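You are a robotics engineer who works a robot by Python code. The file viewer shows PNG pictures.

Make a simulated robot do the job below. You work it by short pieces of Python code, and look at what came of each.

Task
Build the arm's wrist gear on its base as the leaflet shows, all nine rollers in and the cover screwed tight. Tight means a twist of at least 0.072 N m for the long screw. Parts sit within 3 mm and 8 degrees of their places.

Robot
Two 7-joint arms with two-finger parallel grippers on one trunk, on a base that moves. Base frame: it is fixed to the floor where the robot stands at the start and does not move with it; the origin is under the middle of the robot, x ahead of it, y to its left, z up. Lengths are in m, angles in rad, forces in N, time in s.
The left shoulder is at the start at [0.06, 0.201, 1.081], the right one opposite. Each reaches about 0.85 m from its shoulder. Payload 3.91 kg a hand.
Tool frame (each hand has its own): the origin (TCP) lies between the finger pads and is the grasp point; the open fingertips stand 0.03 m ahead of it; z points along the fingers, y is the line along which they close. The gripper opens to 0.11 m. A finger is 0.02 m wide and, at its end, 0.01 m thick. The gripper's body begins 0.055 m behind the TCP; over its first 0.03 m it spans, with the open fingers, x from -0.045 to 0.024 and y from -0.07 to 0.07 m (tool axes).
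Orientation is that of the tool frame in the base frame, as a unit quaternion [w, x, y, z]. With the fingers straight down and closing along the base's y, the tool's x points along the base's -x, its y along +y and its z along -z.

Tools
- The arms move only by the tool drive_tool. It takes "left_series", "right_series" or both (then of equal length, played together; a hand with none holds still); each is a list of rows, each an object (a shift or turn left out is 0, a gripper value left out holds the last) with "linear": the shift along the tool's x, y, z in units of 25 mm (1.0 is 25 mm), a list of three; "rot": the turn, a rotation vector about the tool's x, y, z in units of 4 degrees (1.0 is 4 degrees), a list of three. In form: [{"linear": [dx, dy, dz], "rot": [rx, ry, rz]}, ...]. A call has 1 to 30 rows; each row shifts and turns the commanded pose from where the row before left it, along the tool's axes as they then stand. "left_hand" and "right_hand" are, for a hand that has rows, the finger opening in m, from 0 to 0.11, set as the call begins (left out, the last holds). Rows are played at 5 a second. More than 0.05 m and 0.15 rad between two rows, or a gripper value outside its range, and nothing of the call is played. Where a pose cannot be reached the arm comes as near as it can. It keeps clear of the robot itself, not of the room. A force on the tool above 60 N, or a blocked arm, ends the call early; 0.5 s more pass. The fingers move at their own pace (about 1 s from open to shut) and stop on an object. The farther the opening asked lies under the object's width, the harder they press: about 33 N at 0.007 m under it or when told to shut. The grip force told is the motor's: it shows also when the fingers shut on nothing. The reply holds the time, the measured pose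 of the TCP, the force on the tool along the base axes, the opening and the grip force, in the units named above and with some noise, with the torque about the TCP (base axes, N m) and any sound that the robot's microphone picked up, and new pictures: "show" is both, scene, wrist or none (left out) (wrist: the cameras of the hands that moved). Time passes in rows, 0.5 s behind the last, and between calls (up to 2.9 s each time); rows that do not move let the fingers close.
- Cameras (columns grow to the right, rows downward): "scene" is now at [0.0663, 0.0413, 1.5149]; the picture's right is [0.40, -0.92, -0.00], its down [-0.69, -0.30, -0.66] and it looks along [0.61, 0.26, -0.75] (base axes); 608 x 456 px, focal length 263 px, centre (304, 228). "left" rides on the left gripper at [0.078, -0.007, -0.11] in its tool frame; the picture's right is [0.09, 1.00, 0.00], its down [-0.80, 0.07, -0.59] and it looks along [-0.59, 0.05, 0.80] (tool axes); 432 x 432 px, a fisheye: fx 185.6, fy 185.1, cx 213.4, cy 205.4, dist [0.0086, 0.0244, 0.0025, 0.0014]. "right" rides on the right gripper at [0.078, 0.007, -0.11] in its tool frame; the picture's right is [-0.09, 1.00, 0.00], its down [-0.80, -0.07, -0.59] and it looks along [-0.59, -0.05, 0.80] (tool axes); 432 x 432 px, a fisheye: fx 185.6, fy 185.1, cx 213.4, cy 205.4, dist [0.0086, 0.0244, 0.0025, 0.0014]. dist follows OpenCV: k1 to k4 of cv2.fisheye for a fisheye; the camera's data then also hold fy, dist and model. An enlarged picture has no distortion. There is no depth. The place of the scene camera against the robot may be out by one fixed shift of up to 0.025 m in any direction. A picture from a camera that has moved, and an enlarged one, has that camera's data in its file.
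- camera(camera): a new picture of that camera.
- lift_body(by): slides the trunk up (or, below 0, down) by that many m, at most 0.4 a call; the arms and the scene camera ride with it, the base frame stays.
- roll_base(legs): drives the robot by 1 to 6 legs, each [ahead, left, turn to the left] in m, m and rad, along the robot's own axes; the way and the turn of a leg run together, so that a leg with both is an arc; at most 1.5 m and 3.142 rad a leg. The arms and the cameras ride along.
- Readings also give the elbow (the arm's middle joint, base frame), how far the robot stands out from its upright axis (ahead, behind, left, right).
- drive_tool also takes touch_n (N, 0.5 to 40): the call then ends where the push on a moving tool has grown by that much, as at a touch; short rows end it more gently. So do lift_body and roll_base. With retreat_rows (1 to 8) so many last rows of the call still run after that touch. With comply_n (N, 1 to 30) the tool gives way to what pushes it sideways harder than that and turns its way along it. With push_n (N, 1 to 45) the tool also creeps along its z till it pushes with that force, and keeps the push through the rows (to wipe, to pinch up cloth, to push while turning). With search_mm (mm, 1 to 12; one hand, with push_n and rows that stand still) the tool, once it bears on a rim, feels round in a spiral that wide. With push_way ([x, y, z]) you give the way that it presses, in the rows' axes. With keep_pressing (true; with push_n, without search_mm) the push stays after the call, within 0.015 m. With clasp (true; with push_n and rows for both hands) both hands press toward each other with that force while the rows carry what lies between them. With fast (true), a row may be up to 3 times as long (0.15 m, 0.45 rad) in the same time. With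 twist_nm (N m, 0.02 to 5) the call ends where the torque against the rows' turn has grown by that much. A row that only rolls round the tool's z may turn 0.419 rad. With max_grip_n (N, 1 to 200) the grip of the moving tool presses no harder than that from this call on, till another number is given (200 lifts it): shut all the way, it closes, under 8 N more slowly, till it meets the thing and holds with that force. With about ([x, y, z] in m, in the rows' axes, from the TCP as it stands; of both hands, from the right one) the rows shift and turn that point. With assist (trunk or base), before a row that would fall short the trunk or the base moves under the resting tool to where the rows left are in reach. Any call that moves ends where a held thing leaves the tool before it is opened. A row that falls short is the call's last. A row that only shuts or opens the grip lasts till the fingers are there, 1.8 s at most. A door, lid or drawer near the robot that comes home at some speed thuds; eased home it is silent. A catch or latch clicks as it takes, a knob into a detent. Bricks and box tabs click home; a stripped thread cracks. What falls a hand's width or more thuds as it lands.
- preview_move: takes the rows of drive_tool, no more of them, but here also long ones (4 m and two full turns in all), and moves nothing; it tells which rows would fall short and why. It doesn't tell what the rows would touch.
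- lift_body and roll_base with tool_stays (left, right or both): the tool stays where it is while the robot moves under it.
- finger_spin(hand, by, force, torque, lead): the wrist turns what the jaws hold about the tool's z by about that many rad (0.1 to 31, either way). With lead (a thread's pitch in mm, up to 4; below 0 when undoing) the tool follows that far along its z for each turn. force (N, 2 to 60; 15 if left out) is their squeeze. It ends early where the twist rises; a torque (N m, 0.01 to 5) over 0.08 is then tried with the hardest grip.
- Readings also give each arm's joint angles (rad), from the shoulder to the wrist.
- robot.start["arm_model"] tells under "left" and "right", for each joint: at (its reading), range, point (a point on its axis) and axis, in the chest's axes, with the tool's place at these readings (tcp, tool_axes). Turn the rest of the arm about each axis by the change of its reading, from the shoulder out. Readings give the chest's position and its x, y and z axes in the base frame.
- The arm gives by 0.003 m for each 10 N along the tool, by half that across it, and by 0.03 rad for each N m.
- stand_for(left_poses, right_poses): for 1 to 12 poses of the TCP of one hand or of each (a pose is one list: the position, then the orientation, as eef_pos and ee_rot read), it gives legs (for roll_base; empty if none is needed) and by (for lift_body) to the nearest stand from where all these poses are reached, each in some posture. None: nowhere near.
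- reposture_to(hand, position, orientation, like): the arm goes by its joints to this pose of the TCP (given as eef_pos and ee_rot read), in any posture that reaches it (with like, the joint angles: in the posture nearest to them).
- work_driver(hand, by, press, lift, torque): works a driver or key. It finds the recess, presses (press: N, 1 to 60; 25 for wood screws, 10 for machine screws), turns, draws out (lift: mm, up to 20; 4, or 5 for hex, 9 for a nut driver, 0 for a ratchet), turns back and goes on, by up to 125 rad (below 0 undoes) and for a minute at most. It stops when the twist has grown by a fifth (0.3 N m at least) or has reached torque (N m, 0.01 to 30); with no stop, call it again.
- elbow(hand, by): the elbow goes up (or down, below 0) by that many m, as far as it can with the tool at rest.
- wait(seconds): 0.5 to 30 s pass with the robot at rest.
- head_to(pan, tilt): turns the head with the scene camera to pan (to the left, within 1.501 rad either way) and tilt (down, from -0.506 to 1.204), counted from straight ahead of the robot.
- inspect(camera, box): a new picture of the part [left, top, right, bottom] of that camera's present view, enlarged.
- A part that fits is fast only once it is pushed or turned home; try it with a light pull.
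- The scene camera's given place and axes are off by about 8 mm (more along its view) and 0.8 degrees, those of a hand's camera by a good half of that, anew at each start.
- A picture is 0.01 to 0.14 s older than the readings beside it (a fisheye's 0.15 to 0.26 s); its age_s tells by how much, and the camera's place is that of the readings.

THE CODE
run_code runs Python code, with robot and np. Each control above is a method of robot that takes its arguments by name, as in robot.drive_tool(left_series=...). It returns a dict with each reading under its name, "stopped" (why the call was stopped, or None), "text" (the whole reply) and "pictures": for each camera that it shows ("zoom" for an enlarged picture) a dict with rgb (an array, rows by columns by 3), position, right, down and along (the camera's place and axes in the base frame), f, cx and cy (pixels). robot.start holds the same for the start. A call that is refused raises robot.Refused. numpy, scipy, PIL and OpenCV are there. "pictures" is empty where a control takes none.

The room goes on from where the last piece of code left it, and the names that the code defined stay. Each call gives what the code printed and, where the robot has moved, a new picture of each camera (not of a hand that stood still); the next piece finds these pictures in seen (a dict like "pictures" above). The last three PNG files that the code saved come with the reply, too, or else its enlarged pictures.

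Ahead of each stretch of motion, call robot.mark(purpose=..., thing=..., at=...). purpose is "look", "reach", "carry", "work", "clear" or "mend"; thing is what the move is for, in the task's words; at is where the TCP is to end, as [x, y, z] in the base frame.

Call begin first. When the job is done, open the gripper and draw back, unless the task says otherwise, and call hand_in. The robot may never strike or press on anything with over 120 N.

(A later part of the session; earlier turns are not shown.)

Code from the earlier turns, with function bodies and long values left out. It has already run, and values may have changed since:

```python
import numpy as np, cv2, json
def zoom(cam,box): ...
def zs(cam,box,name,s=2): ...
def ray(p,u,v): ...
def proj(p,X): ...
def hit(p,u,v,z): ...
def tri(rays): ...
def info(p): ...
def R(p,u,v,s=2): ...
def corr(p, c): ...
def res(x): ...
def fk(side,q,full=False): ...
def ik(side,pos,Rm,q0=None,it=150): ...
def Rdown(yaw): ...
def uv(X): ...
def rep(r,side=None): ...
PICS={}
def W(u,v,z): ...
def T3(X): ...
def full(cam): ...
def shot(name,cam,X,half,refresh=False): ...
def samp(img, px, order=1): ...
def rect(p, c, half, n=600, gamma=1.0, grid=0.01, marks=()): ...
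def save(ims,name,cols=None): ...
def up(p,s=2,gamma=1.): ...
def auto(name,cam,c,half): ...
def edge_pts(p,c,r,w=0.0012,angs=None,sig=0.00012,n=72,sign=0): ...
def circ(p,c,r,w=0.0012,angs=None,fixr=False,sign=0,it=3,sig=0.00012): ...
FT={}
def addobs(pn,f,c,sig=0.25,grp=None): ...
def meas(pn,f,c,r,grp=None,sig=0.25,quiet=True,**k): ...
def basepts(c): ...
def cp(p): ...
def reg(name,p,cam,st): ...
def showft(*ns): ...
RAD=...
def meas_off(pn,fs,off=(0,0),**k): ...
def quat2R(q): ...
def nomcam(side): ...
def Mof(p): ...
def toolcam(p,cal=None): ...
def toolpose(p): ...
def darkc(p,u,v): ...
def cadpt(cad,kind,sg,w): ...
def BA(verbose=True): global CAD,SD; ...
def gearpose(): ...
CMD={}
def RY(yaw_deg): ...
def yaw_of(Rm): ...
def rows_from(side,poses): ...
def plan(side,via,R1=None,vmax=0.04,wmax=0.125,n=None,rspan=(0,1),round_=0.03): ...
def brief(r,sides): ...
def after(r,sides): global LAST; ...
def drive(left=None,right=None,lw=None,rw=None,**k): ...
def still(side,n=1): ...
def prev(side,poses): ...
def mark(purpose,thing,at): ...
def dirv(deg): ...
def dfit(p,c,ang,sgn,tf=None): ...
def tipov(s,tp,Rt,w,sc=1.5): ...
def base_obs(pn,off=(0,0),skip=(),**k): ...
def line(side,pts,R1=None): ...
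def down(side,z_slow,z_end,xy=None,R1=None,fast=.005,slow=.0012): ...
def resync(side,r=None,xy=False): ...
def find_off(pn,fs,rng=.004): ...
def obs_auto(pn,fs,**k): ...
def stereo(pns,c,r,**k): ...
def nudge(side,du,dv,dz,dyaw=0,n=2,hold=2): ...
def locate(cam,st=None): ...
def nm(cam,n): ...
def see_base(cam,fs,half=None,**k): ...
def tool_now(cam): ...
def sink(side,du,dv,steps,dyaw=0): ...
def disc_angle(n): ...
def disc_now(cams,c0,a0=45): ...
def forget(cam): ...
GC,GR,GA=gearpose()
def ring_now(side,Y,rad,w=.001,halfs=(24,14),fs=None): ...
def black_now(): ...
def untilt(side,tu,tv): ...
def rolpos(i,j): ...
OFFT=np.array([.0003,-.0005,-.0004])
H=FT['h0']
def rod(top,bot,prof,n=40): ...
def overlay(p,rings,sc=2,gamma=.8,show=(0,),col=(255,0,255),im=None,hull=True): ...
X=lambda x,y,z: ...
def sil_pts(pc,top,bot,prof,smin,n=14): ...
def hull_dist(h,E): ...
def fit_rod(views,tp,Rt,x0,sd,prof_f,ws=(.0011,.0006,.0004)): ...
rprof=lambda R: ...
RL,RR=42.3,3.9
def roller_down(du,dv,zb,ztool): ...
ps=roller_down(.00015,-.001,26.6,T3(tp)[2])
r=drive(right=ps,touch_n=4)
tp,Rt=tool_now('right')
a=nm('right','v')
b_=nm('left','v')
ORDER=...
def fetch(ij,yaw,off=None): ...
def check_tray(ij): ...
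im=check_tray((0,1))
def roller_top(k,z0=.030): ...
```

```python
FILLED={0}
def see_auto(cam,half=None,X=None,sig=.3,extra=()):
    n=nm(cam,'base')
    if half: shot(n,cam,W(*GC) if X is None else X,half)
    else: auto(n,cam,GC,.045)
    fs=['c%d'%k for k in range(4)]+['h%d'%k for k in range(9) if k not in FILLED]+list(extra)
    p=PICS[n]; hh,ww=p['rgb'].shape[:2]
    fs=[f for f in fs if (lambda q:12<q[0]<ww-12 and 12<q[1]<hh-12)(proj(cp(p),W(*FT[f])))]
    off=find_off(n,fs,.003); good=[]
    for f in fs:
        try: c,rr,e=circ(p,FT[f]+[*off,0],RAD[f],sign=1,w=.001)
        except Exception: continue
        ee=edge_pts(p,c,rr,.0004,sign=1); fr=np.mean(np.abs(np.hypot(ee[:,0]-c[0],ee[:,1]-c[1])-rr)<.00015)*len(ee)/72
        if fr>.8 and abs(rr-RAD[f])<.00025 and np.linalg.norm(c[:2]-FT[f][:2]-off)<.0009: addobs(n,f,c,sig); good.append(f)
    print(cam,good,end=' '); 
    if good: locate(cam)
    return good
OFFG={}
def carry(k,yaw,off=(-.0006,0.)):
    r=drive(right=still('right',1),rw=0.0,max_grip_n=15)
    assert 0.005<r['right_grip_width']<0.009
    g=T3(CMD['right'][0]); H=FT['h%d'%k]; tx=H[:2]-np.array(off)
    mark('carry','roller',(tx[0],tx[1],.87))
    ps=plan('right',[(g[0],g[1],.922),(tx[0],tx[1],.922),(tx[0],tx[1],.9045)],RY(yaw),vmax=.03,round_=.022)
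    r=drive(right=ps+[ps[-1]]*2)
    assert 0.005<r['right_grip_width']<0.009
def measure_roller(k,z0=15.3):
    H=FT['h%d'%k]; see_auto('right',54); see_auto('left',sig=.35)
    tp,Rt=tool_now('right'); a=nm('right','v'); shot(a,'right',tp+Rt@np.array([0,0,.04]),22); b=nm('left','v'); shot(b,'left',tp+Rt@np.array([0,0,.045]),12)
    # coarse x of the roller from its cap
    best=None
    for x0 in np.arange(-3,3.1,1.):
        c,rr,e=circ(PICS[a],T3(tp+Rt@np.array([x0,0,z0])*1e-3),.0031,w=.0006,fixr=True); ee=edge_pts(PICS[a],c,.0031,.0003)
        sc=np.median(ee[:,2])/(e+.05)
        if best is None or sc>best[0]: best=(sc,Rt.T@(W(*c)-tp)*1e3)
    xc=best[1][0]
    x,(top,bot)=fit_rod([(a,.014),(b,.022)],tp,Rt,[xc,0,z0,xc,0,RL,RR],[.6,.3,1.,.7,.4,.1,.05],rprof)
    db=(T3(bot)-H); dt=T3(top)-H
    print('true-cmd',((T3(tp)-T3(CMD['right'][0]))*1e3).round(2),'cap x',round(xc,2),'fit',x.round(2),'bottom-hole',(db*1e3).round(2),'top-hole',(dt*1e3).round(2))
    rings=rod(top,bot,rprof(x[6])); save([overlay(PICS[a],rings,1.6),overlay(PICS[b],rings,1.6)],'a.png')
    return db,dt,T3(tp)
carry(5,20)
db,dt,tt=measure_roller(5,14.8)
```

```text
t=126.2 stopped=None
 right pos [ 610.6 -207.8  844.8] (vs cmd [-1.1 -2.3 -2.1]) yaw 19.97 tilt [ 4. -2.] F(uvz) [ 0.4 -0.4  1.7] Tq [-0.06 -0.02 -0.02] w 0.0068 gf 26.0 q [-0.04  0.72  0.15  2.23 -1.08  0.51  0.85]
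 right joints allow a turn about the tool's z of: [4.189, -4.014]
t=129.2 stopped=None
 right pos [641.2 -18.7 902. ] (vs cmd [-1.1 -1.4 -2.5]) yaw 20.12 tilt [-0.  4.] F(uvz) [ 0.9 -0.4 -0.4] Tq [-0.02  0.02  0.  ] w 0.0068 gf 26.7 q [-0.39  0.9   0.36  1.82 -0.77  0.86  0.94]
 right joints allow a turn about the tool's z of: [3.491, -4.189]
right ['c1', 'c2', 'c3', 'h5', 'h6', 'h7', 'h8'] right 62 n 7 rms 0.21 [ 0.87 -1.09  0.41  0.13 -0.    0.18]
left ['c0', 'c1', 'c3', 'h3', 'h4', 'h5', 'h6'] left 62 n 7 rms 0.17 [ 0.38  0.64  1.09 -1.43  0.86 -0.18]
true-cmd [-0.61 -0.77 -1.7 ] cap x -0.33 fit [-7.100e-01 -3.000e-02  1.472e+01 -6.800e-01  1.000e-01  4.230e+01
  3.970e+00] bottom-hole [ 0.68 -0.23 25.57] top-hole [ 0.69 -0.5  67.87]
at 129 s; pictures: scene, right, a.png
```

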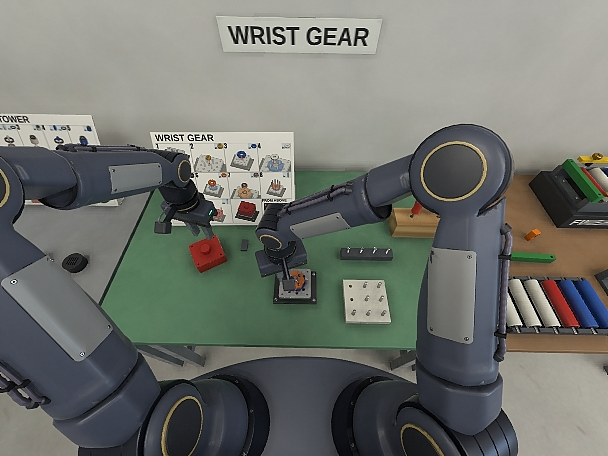

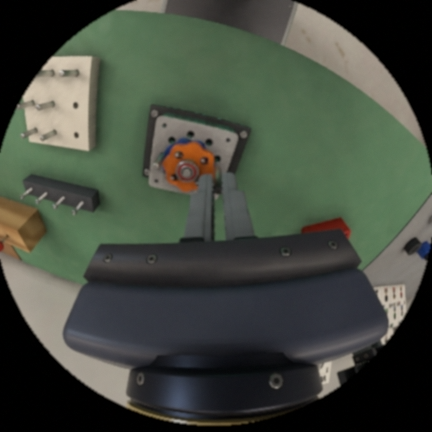

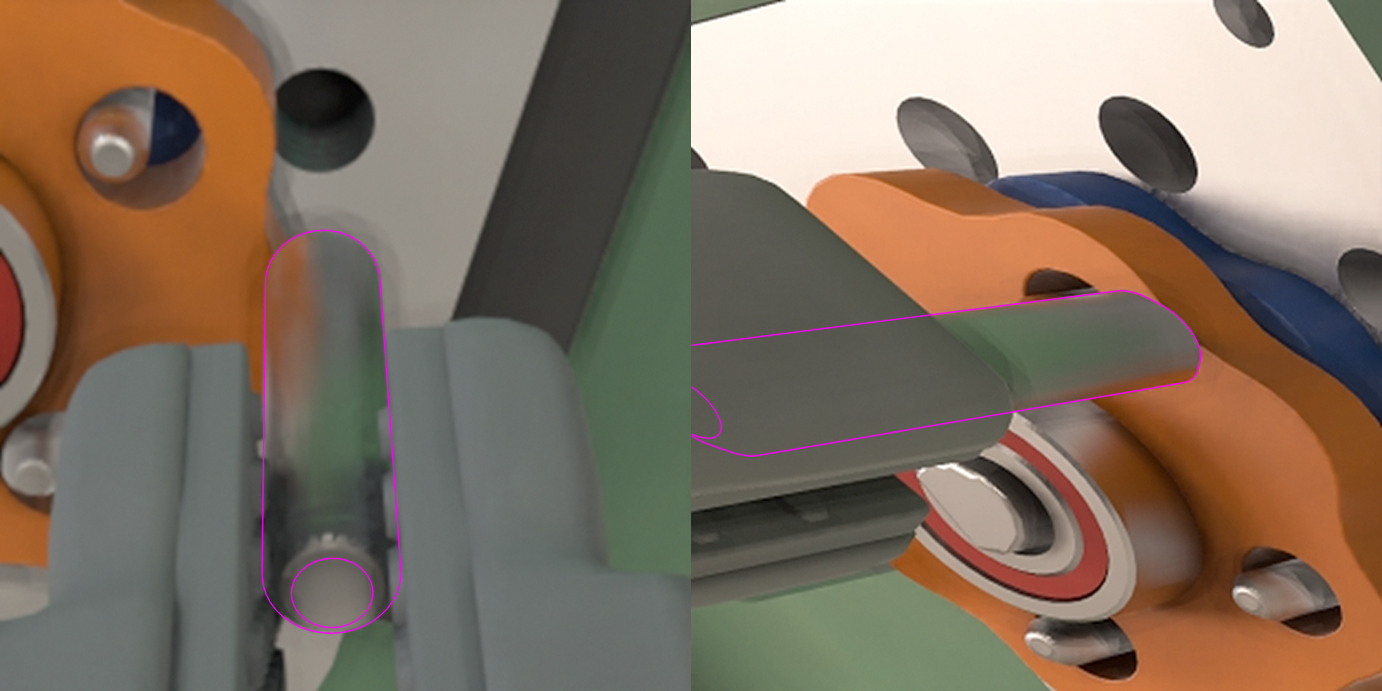

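```python
def insert(k,db,tt,gain=.85):
    ps=roller_down(-gain*db[0],-gain*db[1],db[2]*1e3,tt[2])
    r=drive(right=ps,touch_n=4)
    if r['stopped']: resync('right'); return False
    FILLED.add(k); return True
ok=insert(5,db,tt)
if ok:
    OFFT=np.array([-.0004,-.0008,-.0018])
    g=fetch((-1,1),40); im=check_tray((-1,1))
    s=shot(nm('scene','gear'),'scene',W(*GC)+[0,0,.01],16); save([im,up(s,1.5)],'a.png')
```

```text
t=133.5 stopped=None
 right pos [641.3 -17.1 871. ] (vs cmd [-0.4  0.1 -1. ]) yaw 20.23 tilt [-2.  6.] F(uvz) [-0.4  1.   0.2] Tq [0.05 0.11 0.02] w 0.0068 gf 26.6 q [-0.39  0.97  0.33  1.82 -0.83  0.79  0.98]
 right joints allow a turn about the tool's z of: [3.491, -4.189]
t=134.1 stopped=None
 right pos [641.5 -17.6 871.1] (vs cmd [-0.2 -0.4 -0.9]) yaw 20.23 tilt [6. 6.] F(uvz) [-0.3  0.1  0.9] Tq [-0.01 -0.01 -0.02] w 0.0147 gf 0.0 q [-0.39  0.96  0.32  1.83 -0.84  0.78  0.99]
 right joints allow a turn about the tool's z of: [3.491, -4.189]
t=136.8 stopped=None
 right pos [ 571.  -204.4  846.2] (vs cmd [-1.4  0.8 -2.1]) yaw 40.19 tilt [5.9 1.1] F(uvz) [-0.4  0.  -0.4] Tq [ 0.03  0.03 -0.01] w 0.0147 gf 0.2 q [-0.06  0.7   0.16  2.36 -1.26  0.47  0.72]
 right joints allow a turn about the tool's z of: [4.712, -3.84]
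tool [ 572.5 -206.   847.5] roller in tool by readings [ 0.54  0.35 17.22]
at 137 s; pictures: scene, right, a.png
```

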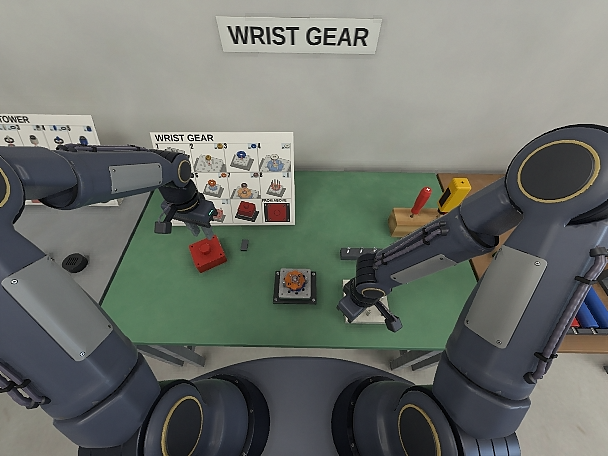

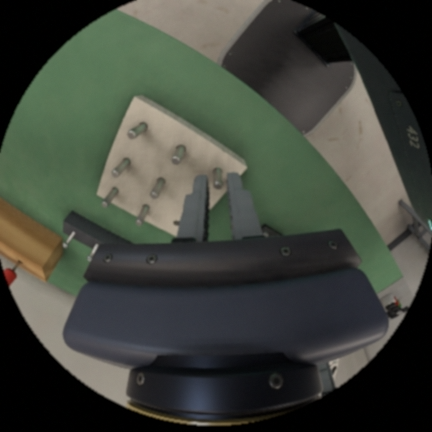

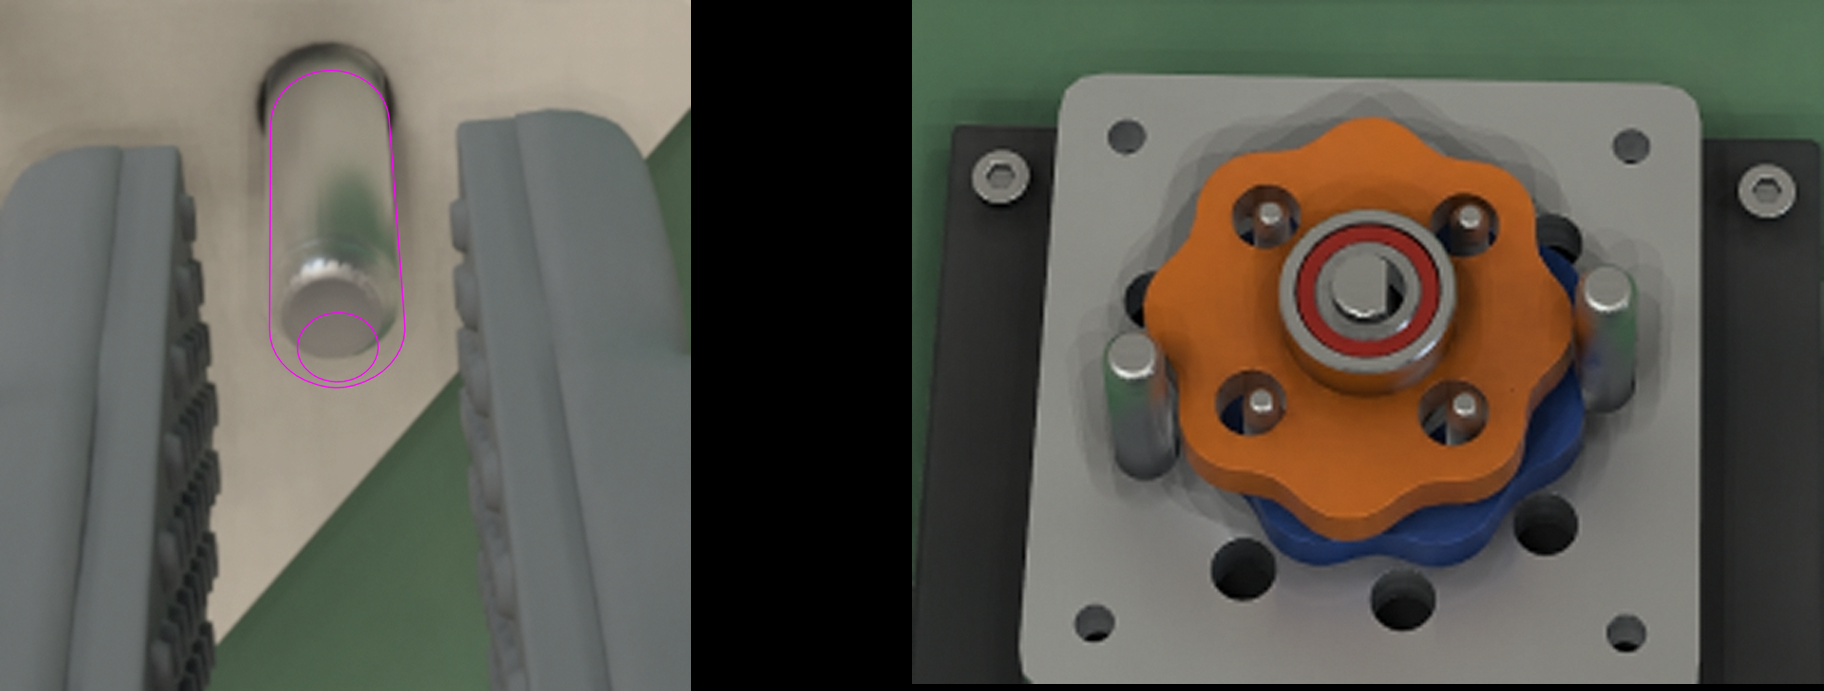

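```python
carry(1,40,off=(-.0004,-.001))
db,dt,tt=measure_roller(1,16.3)
```

```text
t=138.0 stopped=None
 right pos [ 570.9 -204.2  846. ] (vs cmd [-1.5  1.  -2.3]) yaw 40.19 tilt [3.9 0.7] F(uvz) [-0.3  0.1  0. ] Tq [ 0.02 -0.02 -0.01] w 0.0070 gf 27.1 q [-0.06  0.7   0.16  2.35 -1.25  0.47  0.72]
 right joints allow a turn about the tool's z of: [4.712, -3.84]
t=141.0 stopped=None
 right pos [672.8 -68.8 903.5] (vs cmd [ 0.3  0.4 -1. ]) yaw 40.19 tilt [5.9 1.1] F(uvz) [ 0.2 -0.4  0.8] Tq [0.03 0.02 0.04] w 0.0070 gf 26.8 q [-0.22  0.86  0.4   1.83 -0.83  0.88  0.48]
 right joints allow a turn about the tool's z of: [4.014, -3.665]
right ['c0', 'c1', 'c2', 'c3', 'h7', 'h8'] right 67 n 6 rms 0.21 [ 1.09 -0.53  0.04  0.31  0.17  1.02]
left ['c0', 'c1', 'c2', 'c3', 'h4', 'h6'] left 67 n 6 rms 0.1 [ 0.56  0.69  0.83 -1.09  0.74 -0.23]
true-cmd [-0.47 -0.72 -0.18] cap x 0.18 fit [ 0.45 -0.16 15.22  0.6   0.08 42.29  3.92] bottom-hole [-2.80e-01  1.00e-02  2.66e+01] top-hole [-0.23 -0.12 68.89]
at 141 s; pictures: scene, right, a.png
```

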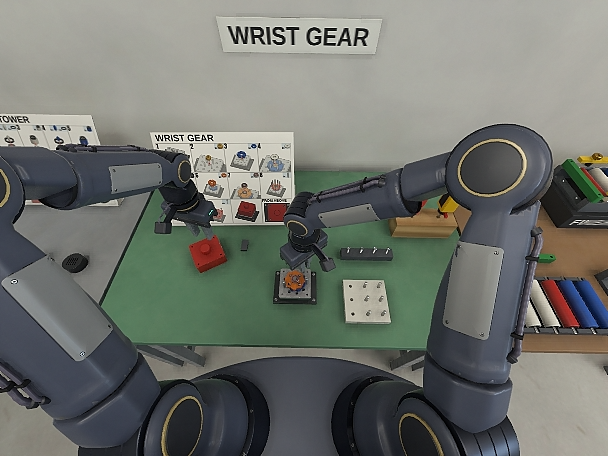

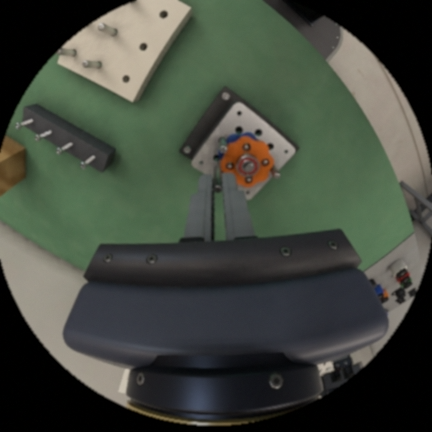

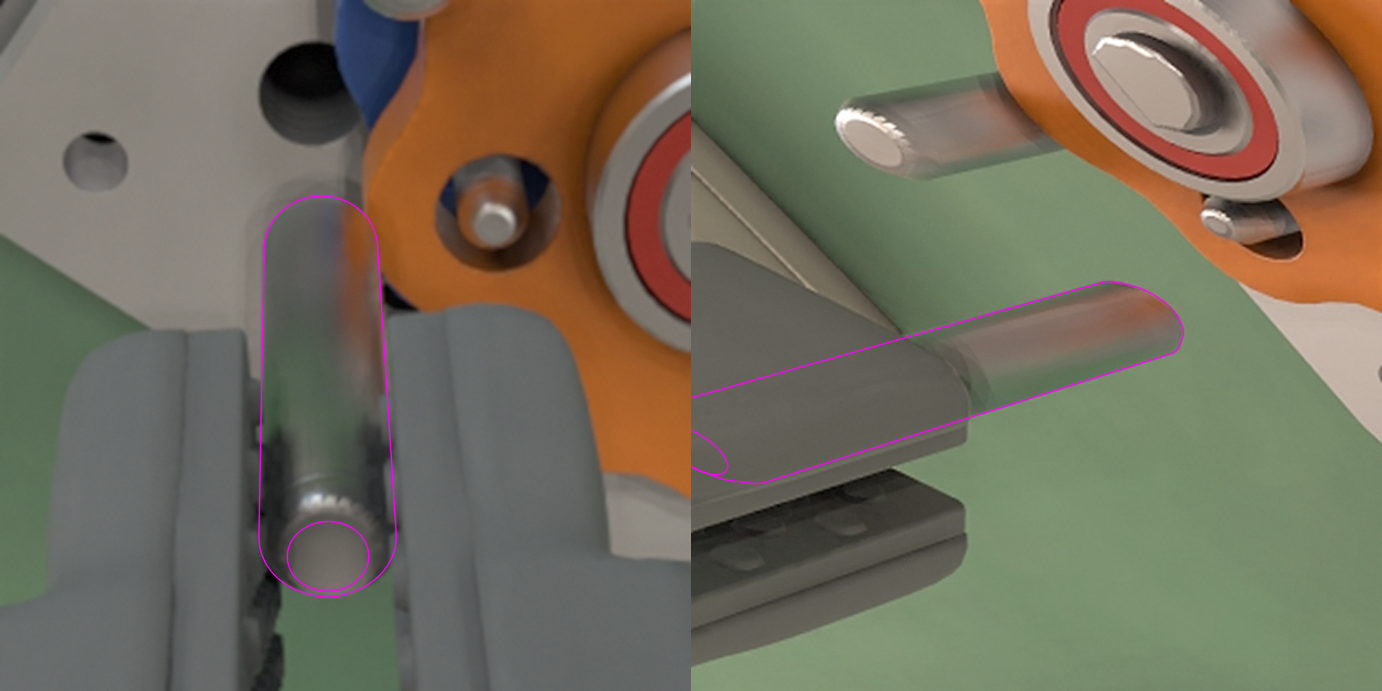

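```python
def cycle(k,nxt,off):
    global db,dt,tt
    assert np.linalg.norm(db[:2])<.003 and np.linalg.norm((db-dt)[:2])<.0015
    if not insert(k,db,tt): return
    ij,k2,yaw=nxt
    fetch(ij,yaw); s=shot(nm('scene','gear'),'scene',W(*GC)+[0,0,.01],16); save([up(s,1.2)],'b.png')
    carry(k2,yaw,off); db,dt,tt=measure_roller(k2,15.3)
cycle(1,ORDER[2],(-.0002,-.0013))
```

```text
t=145.3 stopped=None
 right pos [672.8 -69.9 868.8] (vs cmd [ 0.1 -0.7 -1.7]) yaw 40.19 tilt [3.9 0.7] F(uvz) [-0.4  1.3  0. ] Tq [ 0.   -0.02  0.02] w 0.0070 gf 27.0 q [-0.22  0.93  0.36  1.84 -0.9   0.81  0.53]
 right joints allow a turn about the tool's z of: [4.014, -3.665]
t=146.1 stopped=None
 right pos [672.5 -68.9 869. ] (vs cmd [-0.2  0.3 -1.5]) yaw 40.19 tilt [2.  0.4] F(uvz) [ 0.6 -0.7  0.3] Tq [ 0.01  0.02 -0.01] w 0.0148 gf 0.0 q [-0.22  0.93  0.36  1.84 -0.9   0.81  0.53]
 right joints allow a turn about the tool's z of: [4.014, -3.665]
t=148.7 stopped=None
 right pos [ 650.2 -246.4  845.7] (vs cmd [-2.2 -1.2 -2.6]) yaw 60.05 tilt [0. 0.] F(uvz) [-0.6 -0.2  0.7] Tq [0. 0. 0.] w 0.0148 gf 0.0 q [ 0.23  0.72  0.31  2.11 -1.08  0.64 -0.04]
 right joints allow a turn about the tool's z of: [5.061, -3.142]
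t=149.8 stopped=None
 right pos [ 650.7 -246.2  846.2] (vs cmd [-1.7 -1.  -2.1]) yaw 60.12 tilt [6.3 0.2] F(uvz) [ 0.5 -0.6  2.2] Tq [-0.03  0.    0.01] w 0.0067 gf 25.6 q [ 0.22  0.72  0.31  2.11 -1.09  0.64 -0.04]
 right joints allow a turn about the tool's z of: [5.061, -3.142]
t=152.9 stopped=None
 right pos [623.7 -30.  904.2] (vs cmd [-1.9 -0.4 -0.3]) yaw 59.96 tilt [6.8 4.6] F(uvz) [ 0.7 -0.  -0.1] Tq [0.02 0.   0.01] w 0.0067 gf 25.6 q [-0.3   0.89  0.48  1.9  -0.9   0.88  0.36]
 right joints allow a turn about the tool's z of: [4.189, -3.491]
right ['c0', 'c1', 'c2', 'c3', 'h6', 'h7', 'h8'] right 72 n 7 rms 0.25 [ 0.91 -1.01 -0.16  1.44 -0.21  0.34]
left ['c0', 'c1', 'c3', 'h3', 'h4', 'h6'] left 72 n 6 rms 0.12 [ 0.33  0.61  1.18 -1.49  0.99 -0.18]
true-cmd [-1.66 -0.56 -0.19] cap x 0.75 fit [ 3.00e-02 -6.00e-02  1.58e+01 -1.00e-01  2.10e-01  4.23e+01  3.97e+00] bottom-hole [-1.28  1.24 25.99] top-hole [-1.34  0.76 68.29]
at 153 s; pictures: scene, right, b.png, a.png
```

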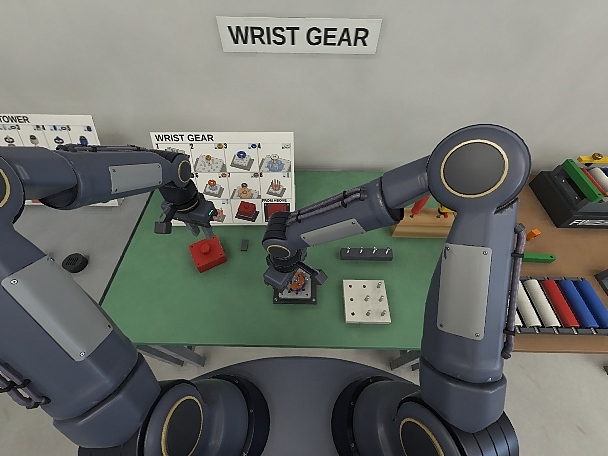

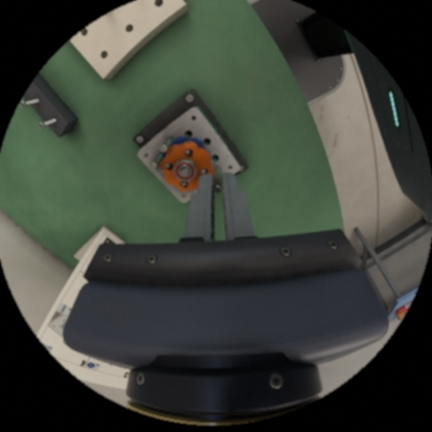

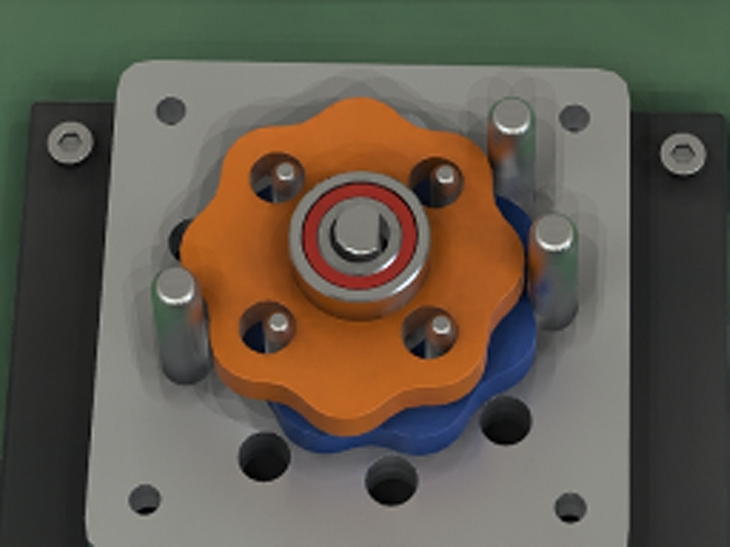

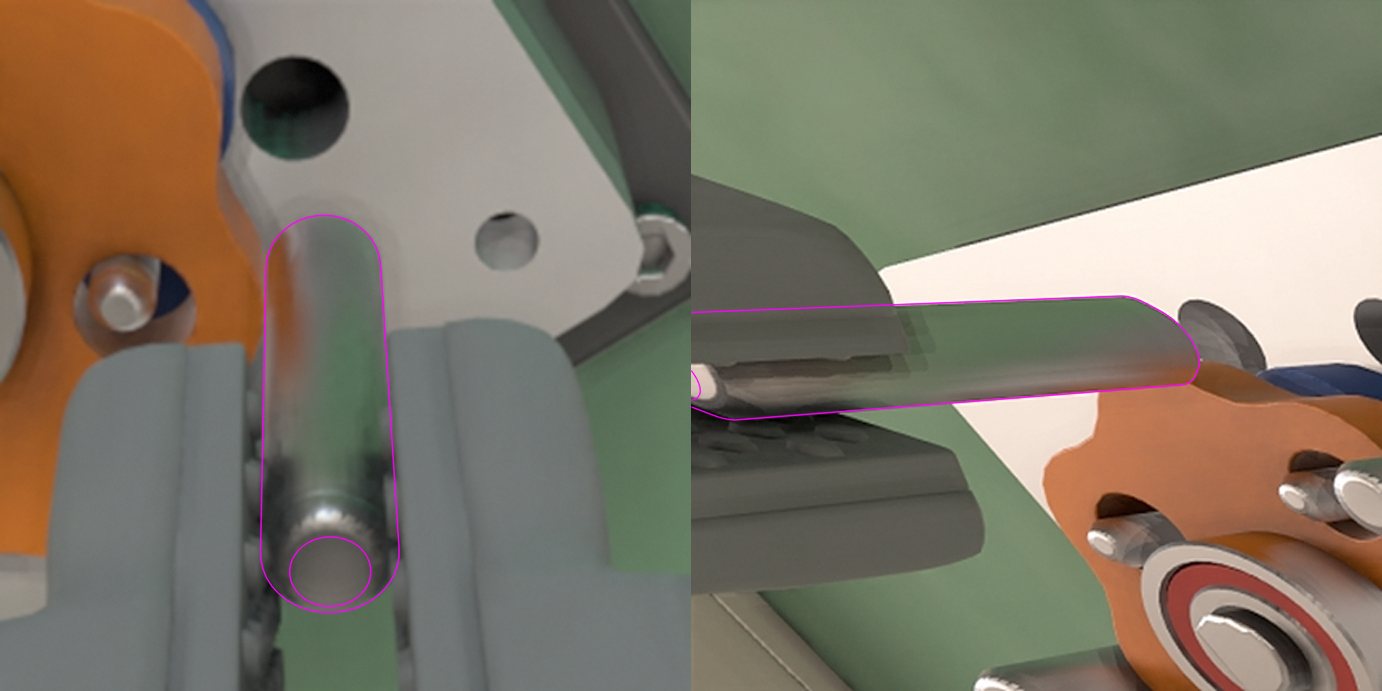

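```python
cycle(6,ORDER[3],(-.0005,-.0008))
```

```text
t=157.2 stopped=None
 right pos [624.6 -30.3 870.1] (vs cmd [-2.1  0.4 -0.4]) yaw 60.05 tilt [0.5 4.4] F(uvz) [-3.   0.5  1. ] Tq [0.09 0.14 0.01] w 0.0067 gf 25.6 q [-0.3   0.96  0.42  1.9  -0.96  0.8   0.39]
 right joints allow a turn about the tool's z of: [4.189, -3.491]
t=158.2 stopped=None
 right pos [626.8 -30.7 868.7] (vs cmd [ 0.1  0.  -1.8]) yaw 59.96 tilt [-2.1  5.6] F(uvz) [-0.4 -0.4  0. ] Tq [ 0.01  0.02 -0.01] w 0.0148 gf 0.1 q [-0.3   0.96  0.43  1.9  -0.96  0.81  0.39]
 right joints allow a turn about the tool's z of: [4.189, -3.491]
t=161.2 stopped=None
 right pos [ 612.  -247.4  847.8] (vs cmd [-0.4 -2.2 -0.5]) yaw 79.92 tilt [1.5 5.5] F(uvz) [-0.2  0.3 -0.2] Tq [ 0.01 -0.   -0.01] w 0.0148 gf 0.1 q [ 0.26  0.68  0.35  2.24 -1.19  0.61 -0.26]
 right joints allow a turn about the tool's z of: [5.411, -2.793]
t=162.1 stopped=None
 right pos [ 612.4 -247.3  847.9] (vs cmd [ 0.  -2.1 -0.4]) yaw 79.84 tilt [3.2 6.5] F(uvz) [-0.4 -0.2  0.1] Tq [-0.01  0.03  0.  ] w 0.0067 gf 25.4 q [ 0.26  0.68  0.35  2.24 -1.2   0.61 -0.25]
 right joints allow a turn about the tool's z of: [5.411, -2.793]
t=165.2 stopped=None
 right pos [682.  -52.3 903.9] (vs cmd [-1.1 -1.2 -0.6]) yaw 79.84 tilt [3.2 6.5] F(uvz) [-0.1  0.3  1.3] Tq [-0.01 -0.03 -0.01] w 0.0067 gf 25.1 q [-0.16  0.93  0.52  1.77 -0.92  0.96 -0.15]
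 right joints allow a turn about the tool's z of: [4.712, -2.967]
right ['c1', 'c2', 'h8'] right 77 n 3 rms 0.17 [ 0.68 -0.84 -0.29  0.85 -0.04  1.63]
left ['c0', 'c2', 'c3', 'h3', 'h4'] left 77 n 5 rms 0.19 [ 0.58  0.71  1.03 -1.19  0.7  -0.16]
true-cmd [-1.42 -1.79 -0.16] cap x -2.01 fit [-1.62  0.16 15.75 -1.41  0.23 42.3   3.98] bottom-hole [-0.67  0.76 26.07] top-hole [-0.73  0.72 68.38]
at 165 s; pictures: scene, right, b.png, a.png
```

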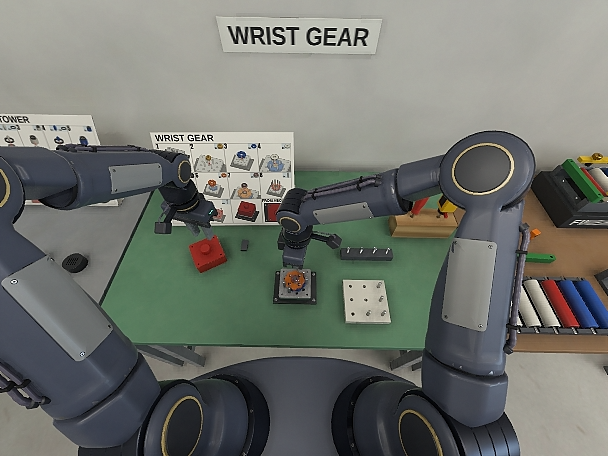

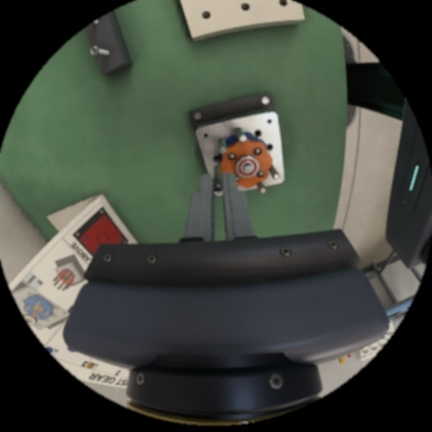

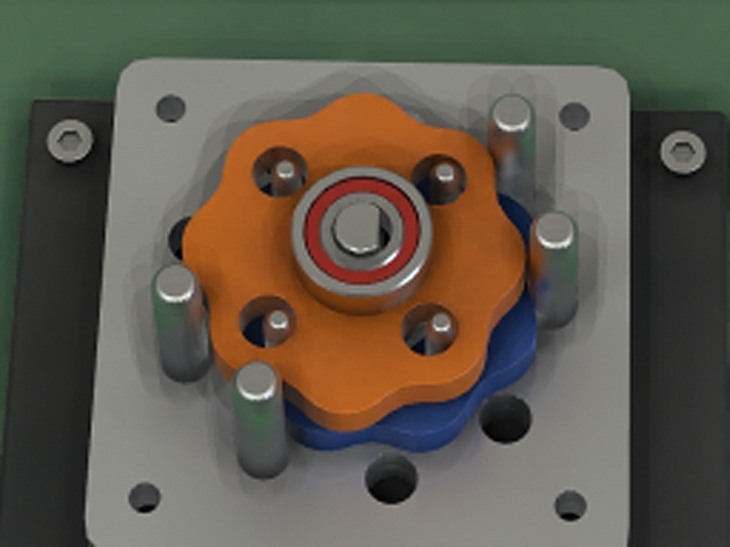

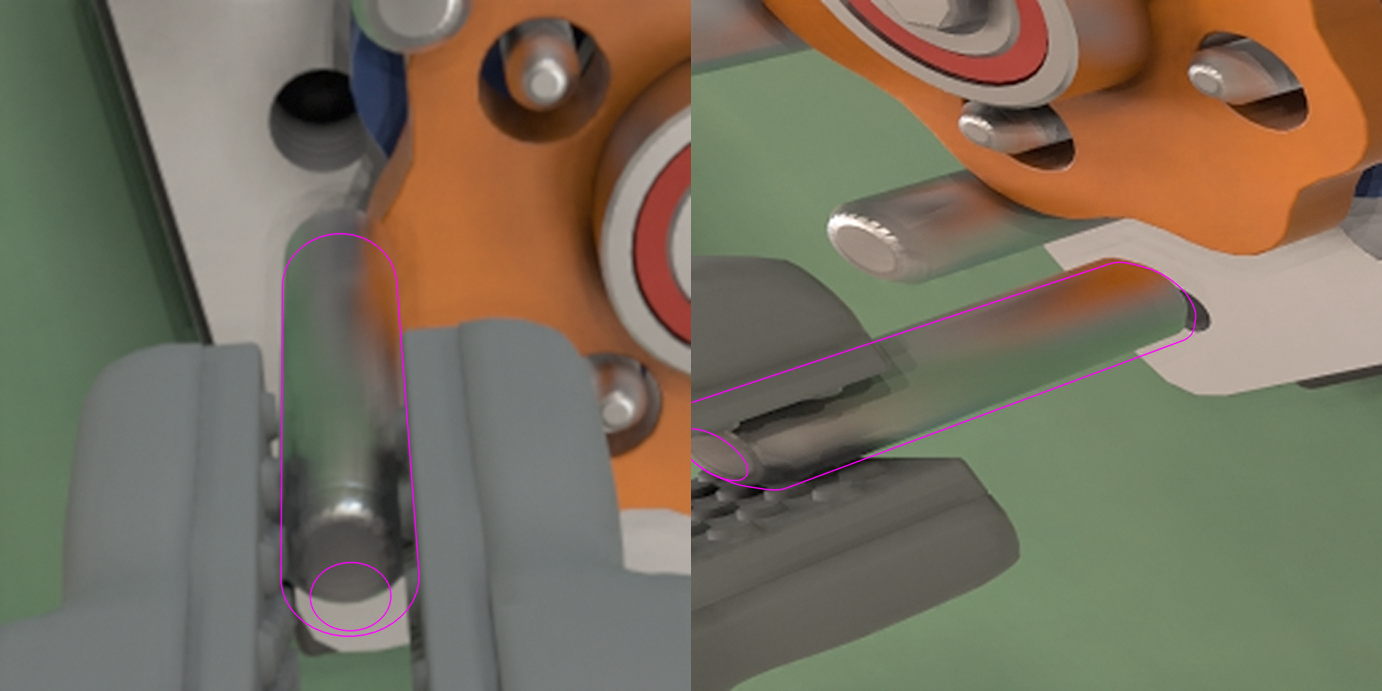

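```python
def sil_score(views,tp,Rt,x):
    top=tp+Rt@(x[:3]*1e-3); bot=tp+Rt@(np.array([x[3],x[4],x[2]+x[5]])*1e-3); sc=0
    for pn,smin in views:
        p=PICS[pn]; Q,N,_=sil_pts(cp(p),top,bot,rprof(x[6]),smin)
        g=np.linalg.norm(samp(p['rgb'],Q+N*1.8)-samp(p['rgb'],Q-N*1.8),axis=1); sc+=np.mean(np.minimum(g,25))
    return sc
def measure_roller(k,z0=15.6,fresh=True):
    H=FT['h%d'%k]; a=nm('right','v'); b=nm('left','v')
    if fresh: see_auto('right',54); see_auto('left',sig=.35)
    tp,Rt=tool_now('right')
    if fresh: shot(a,'right',tp+Rt@np.array([0,0,.04]),22); shot(b,'left',tp+Rt@np.array([0,0,.045]),12)
    cands=[np.array([x0,y0,z,x0,y0,RL,3.95]) for x0 in np.arange(-3,3.01,.25) for z in np.arange(14,17.6,.4) for y0 in(-.15,.15)]
    sc=[sil_score([(a,.034),(b,.032)],tp,Rt,c) for c in cands]; x0=cands[int(np.argmax(sc))]
    x,(top,bot)=fit_rod([(a,.014),(b,.022)],tp,Rt,x0,[.6,.3,1.,.7,.4,.1,.05],rprof,ws=(.0006,.0004))
    db=(T3(bot)-H); dt=T3(top)-H
    print('true-cmd',((T3(tp)-T3(CMD['right'][0]))*1e3).round(2),'start',x0[:3].round(2),'fit',x.round(2).tolist(),'bottom-hole',(db*1e3).round(2),'top-hole',(dt*1e3).round(2))
    rings=rod(top,bot,rprof(x[6])); save([overlay(PICS[a],rings,1.6),overlay(PICS[b],rings,1.6)],'a.png')
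    return db,dt,T3(tp)
db,dt,tt=measure_roller(2,fresh=False)
```

```text
true-cmd [-1.42 -1.79 -0.16] start [ 0.    0.15 16.4 ] fit [-0.24, 0.06, 16.61, 0.08, 0.45, 42.3, 3.97] bottom-hole [-1.14 -0.67 25.21] top-hole [-0.87 -0.65 67.51]
at 165 s; pictures: a.png
```

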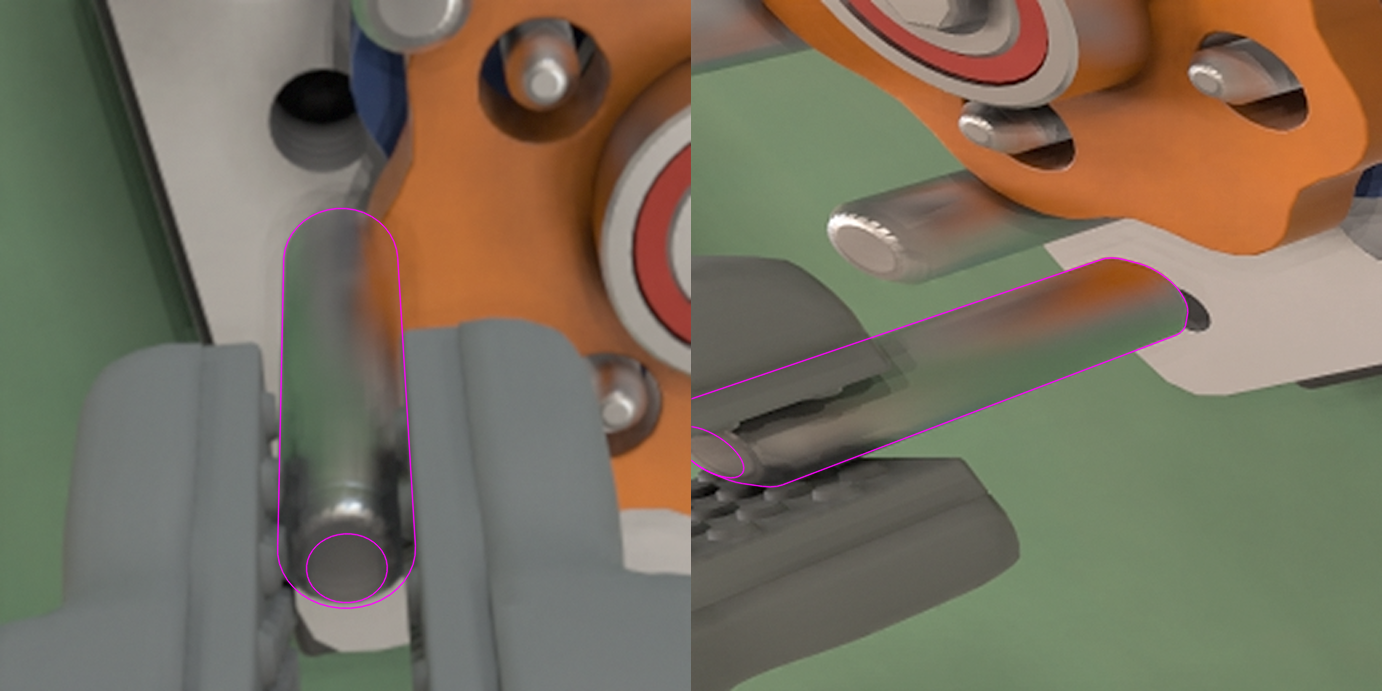

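```python
def insert(k,db,tt):
    du=-db[0]*(.6 if db[0]<0 else .85)
    r=drive(right=roller_down(du,-.8*db[1],db[2]*1e3,tt[2]),touch_n=4)
    if r['stopped']: resync('right'); return False
    FILLED.add(k); return True
cycle(2,ORDER[4],(-.0011,-.0015))
```

```text
t=169.5 stopped=None
 right pos [681.6 -51.8 868.9] (vs cmd [-2.3 -1.3 -1.6]) yaw 79.92 tilt [1.5 5.5] F(uvz) [-0.7 -0.6  0.6] Tq [0.02 0.09 0.02] w 0.0067 gf 25.1 q [-0.17  1.    0.47  1.76 -0.97  0.9  -0.12]
 right joints allow a turn about the tool's z of: [4.712, -2.967]
t=170.4 stopped=None
 right pos [681.8 -51.6 868.7] (vs cmd [-2.1 -1.  -1.8]) yaw 79.92 tilt [1.7 1. ] F(uvz) [-0.2  0.9 -0.3] Tq [-0.01  0.   -0.03] w 0.0147 gf 0.1 q [-0.17  1.    0.47  1.76 -0.97  0.9  -0.12]
 right joints allow a turn about the tool's z of: [4.712, -2.967]
t=173.2 stopped=None
 right pos [ 571.4 -247.5  845.3] (vs cmd [-1.  -2.3 -3. ]) yaw 99.68 tilt [4.6 3.9] F(uvz) [-0.4  0.3  0.5] Tq [ 0.02 -0.04  0.01] w 0.0147 gf 0.1 q [ 0.29  0.67  0.38  2.38 -1.38  0.58 -0.39]
 right joints allow a turn about the tool's z of: [5.934, -2.618]
t=174.4 stopped=None
 right pos [ 571.6 -247.3  845. ] (vs cmd [-0.8 -2.1 -3.3]) yaw 99.93 tilt [3.3 5.4] F(uvz) [0.7 0.1 0.7] Tq [ 0.01 -0.    0.03] w 0.0062 gf 26.2 q [ 0.29  0.67  0.38  2.38 -1.38  0.59 -0.4 ]
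 right joints allow a turn about the tool's z of: [5.934, -2.618]
t=177.4 stopped=None
 right pos [622.  -50.1 902.3] (vs cmd [-0.8  0.2 -2.2]) yaw 99.93 tilt [3.3 5.4] F(uvz) [-0.2  0.1 -0.8] Tq [-0.   -0.01 -0.02] w 0.0062 gf 25.7 q [-0.19  0.88  0.56  1.95 -0.97  0.91 -0.31]
 right joints allow a turn about the tool's z of: [5.061, -2.793]
right ['c0', 'c1', 'c2', 'h7', 'h8'] right 82 n 5 rms 0.15 [-0.36  0.45 -0.33 -0.88 -1.22  0.77]
left ['c0', 'c3', 'h4'] left 82 n 3 rms 0.09 [ 0.39  0.66  0.91 -1.16  1.18 -0.38]
true-cmd [-0.51 -0.42 -1.18] start [-0.75  0.15 14.8 ] fit [-0.89, 0.24, 14.79, -0.81, 0.2, 42.3, 3.97] bottom-hole [ 0.42  2.14 26.02] top-hole [ 0.24  1.99 68.32]
at 177 s; pictures: scene, right, b.png, a.png
```

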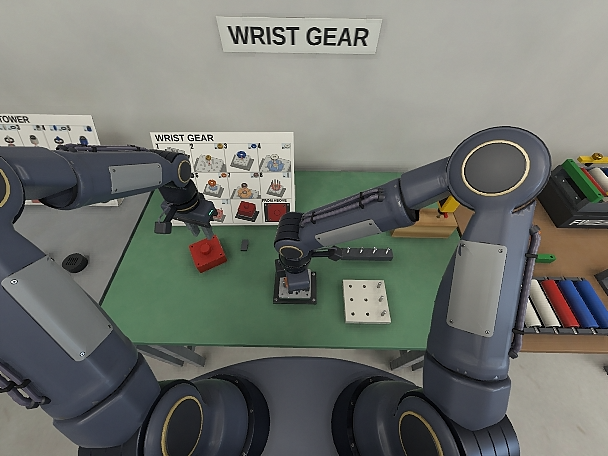

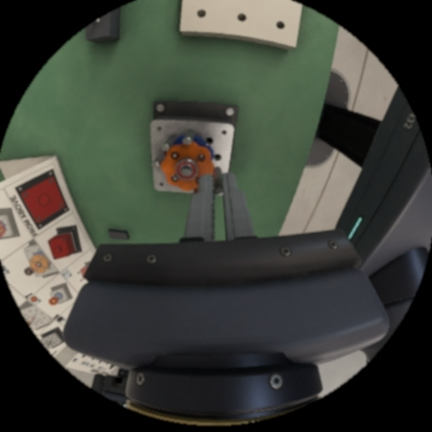

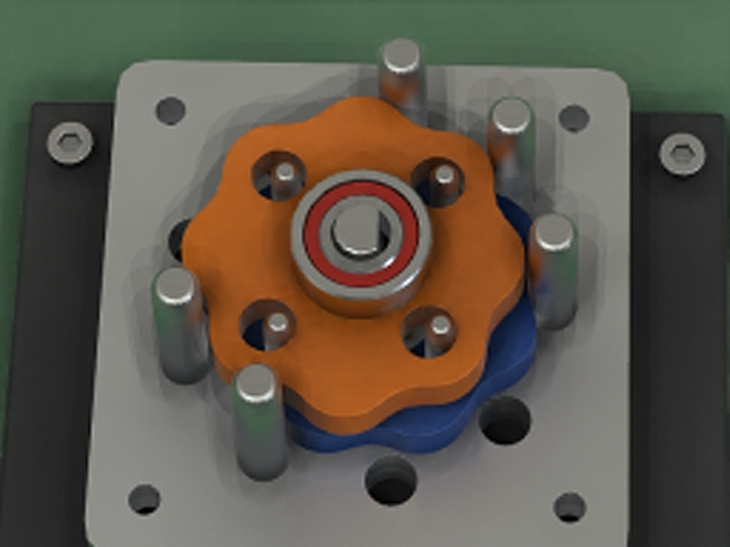

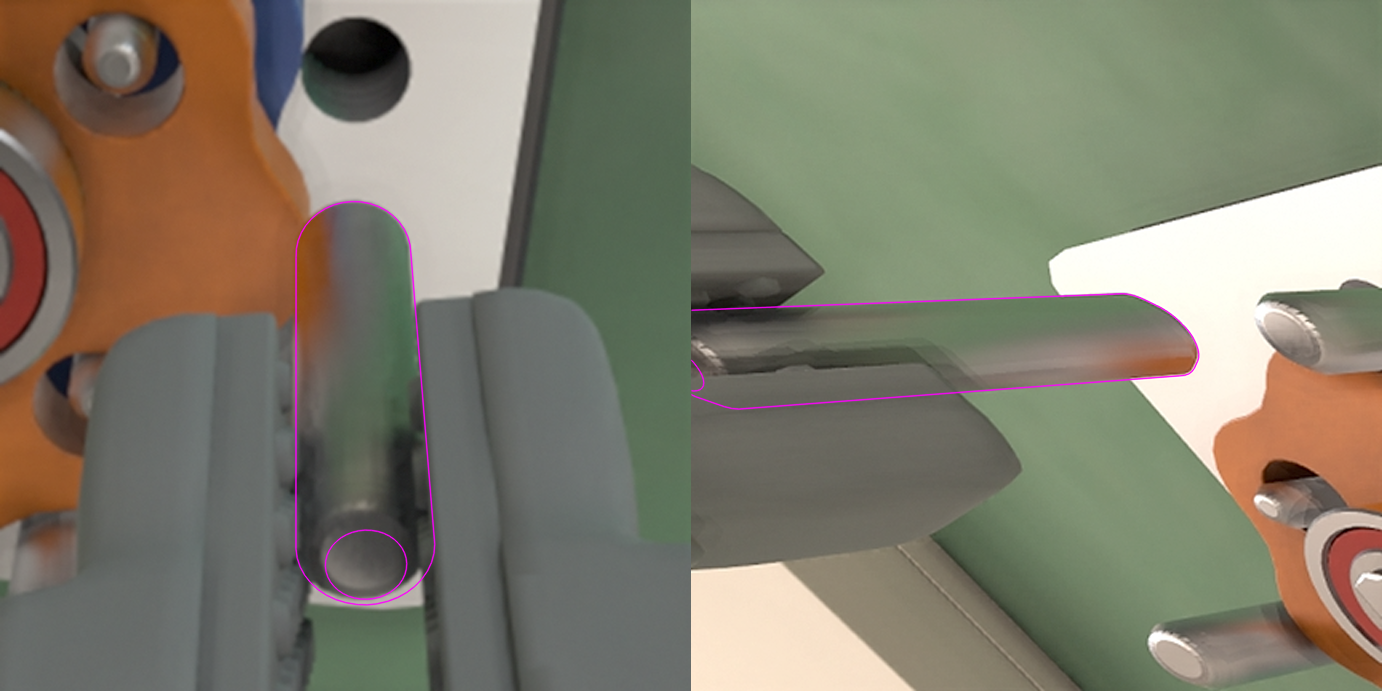

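```python
cycle(7,ORDER[5],(-.0009,-.0008))
```

```text
t=181.6 stopped=None
 right pos [621.5 -52.4 870. ] (vs cmd [-1.  -0.4 -1.5]) yaw 100.09 tilt [3.3 5.4] F(uvz) [0.9 0.3 0. ] Tq [ 0.02  0.03 -0.02] w 0.0062 gf 25.9 q [-0.2   0.95  0.5   1.96 -1.05  0.83 -0.26]
 right joints allow a turn about the tool's z of: [5.061, -2.793]
t=182.3 stopped=None
 right pos [621.1 -53.2 870. ] (vs cmd [-1.4 -1.2 -1.5]) yaw 99.93 tilt [3.3 5.4] F(uvz) [-0.3 -0.9  0. ] Tq [0.03 0.01 0.  ] w 0.0145 gf 0.1 q [-0.2   0.95  0.5   1.96 -1.04  0.83 -0.26]
 right joints allow a turn about the tool's z of: [5.061, -2.793]
t=186.1 stopped=None
 right pos [ 651.  -285.3  846.4] (vs cmd [-1.4 -0.1 -1.9]) yaw 119.64 tilt [3.9 4.6] F(uvz) [-0.8  0.4 -0.3] Tq [ 0.01 -0.   -0.01] w 0.0145 gf 0.0 q [ 0.48  0.71  0.49  2.11 -1.17  0.72 -1.15]
 right joints allow a turn about the tool's z of: [6.109, -1.92]
t=187.1 stopped=None
 right pos [ 651.2 -285.4  846.3] (vs cmd [-1.2 -0.2 -2. ]) yaw 119.64 tilt [2.3 5.9] F(uvz) [-0.2  0.2  1.6] Tq [ 0.03 -0.01 -0.01] w 0.0069 gf 25.9 q [ 0.48  0.71  0.49  2.11 -1.17  0.72 -1.16]
 right joints allow a turn about the tool's z of: [6.109, -1.92]
t=190.4 stopped=None
 right pos [680.2 -30.7 903.8] (vs cmd [ 0.3 -0.4 -0.7]) yaw 119.64 tilt [2.3 5.9] F(uvz) [-0.5 -0.5 -0.3] Tq [ 0.03 -0.    0.01] w 0.0069 gf 25.9 q [-0.16  0.99  0.6   1.73 -0.97  1.03 -0.78]
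 right joints allow a turn about the tool's z of: [5.236, -2.269]
right ['c0', 'c1', 'c2', 'c3', 'h3'] right 87 n 5 rms 0.18 [ 0.25 -0.67 -0.7   0.64  0.21  0.54]
left ['c0', 'c3', 'h4'] left 87 n 3 rms 0.11 [ 0.38  0.67  0.97 -1.21  1.2  -0.37]
true-cmd [-0.09 -1.33  0.79] start [ 0.75  0.15 15.6 ] fit [0.86, 0.12, 15.83, 0.76, 0.31, 42.3, 3.97] bottom-hole [ 0.95 -1.07 26.94] top-hole [ 1.15 -1.26 69.24]
at 190 s; pictures: scene, right, b.png, a.png
```

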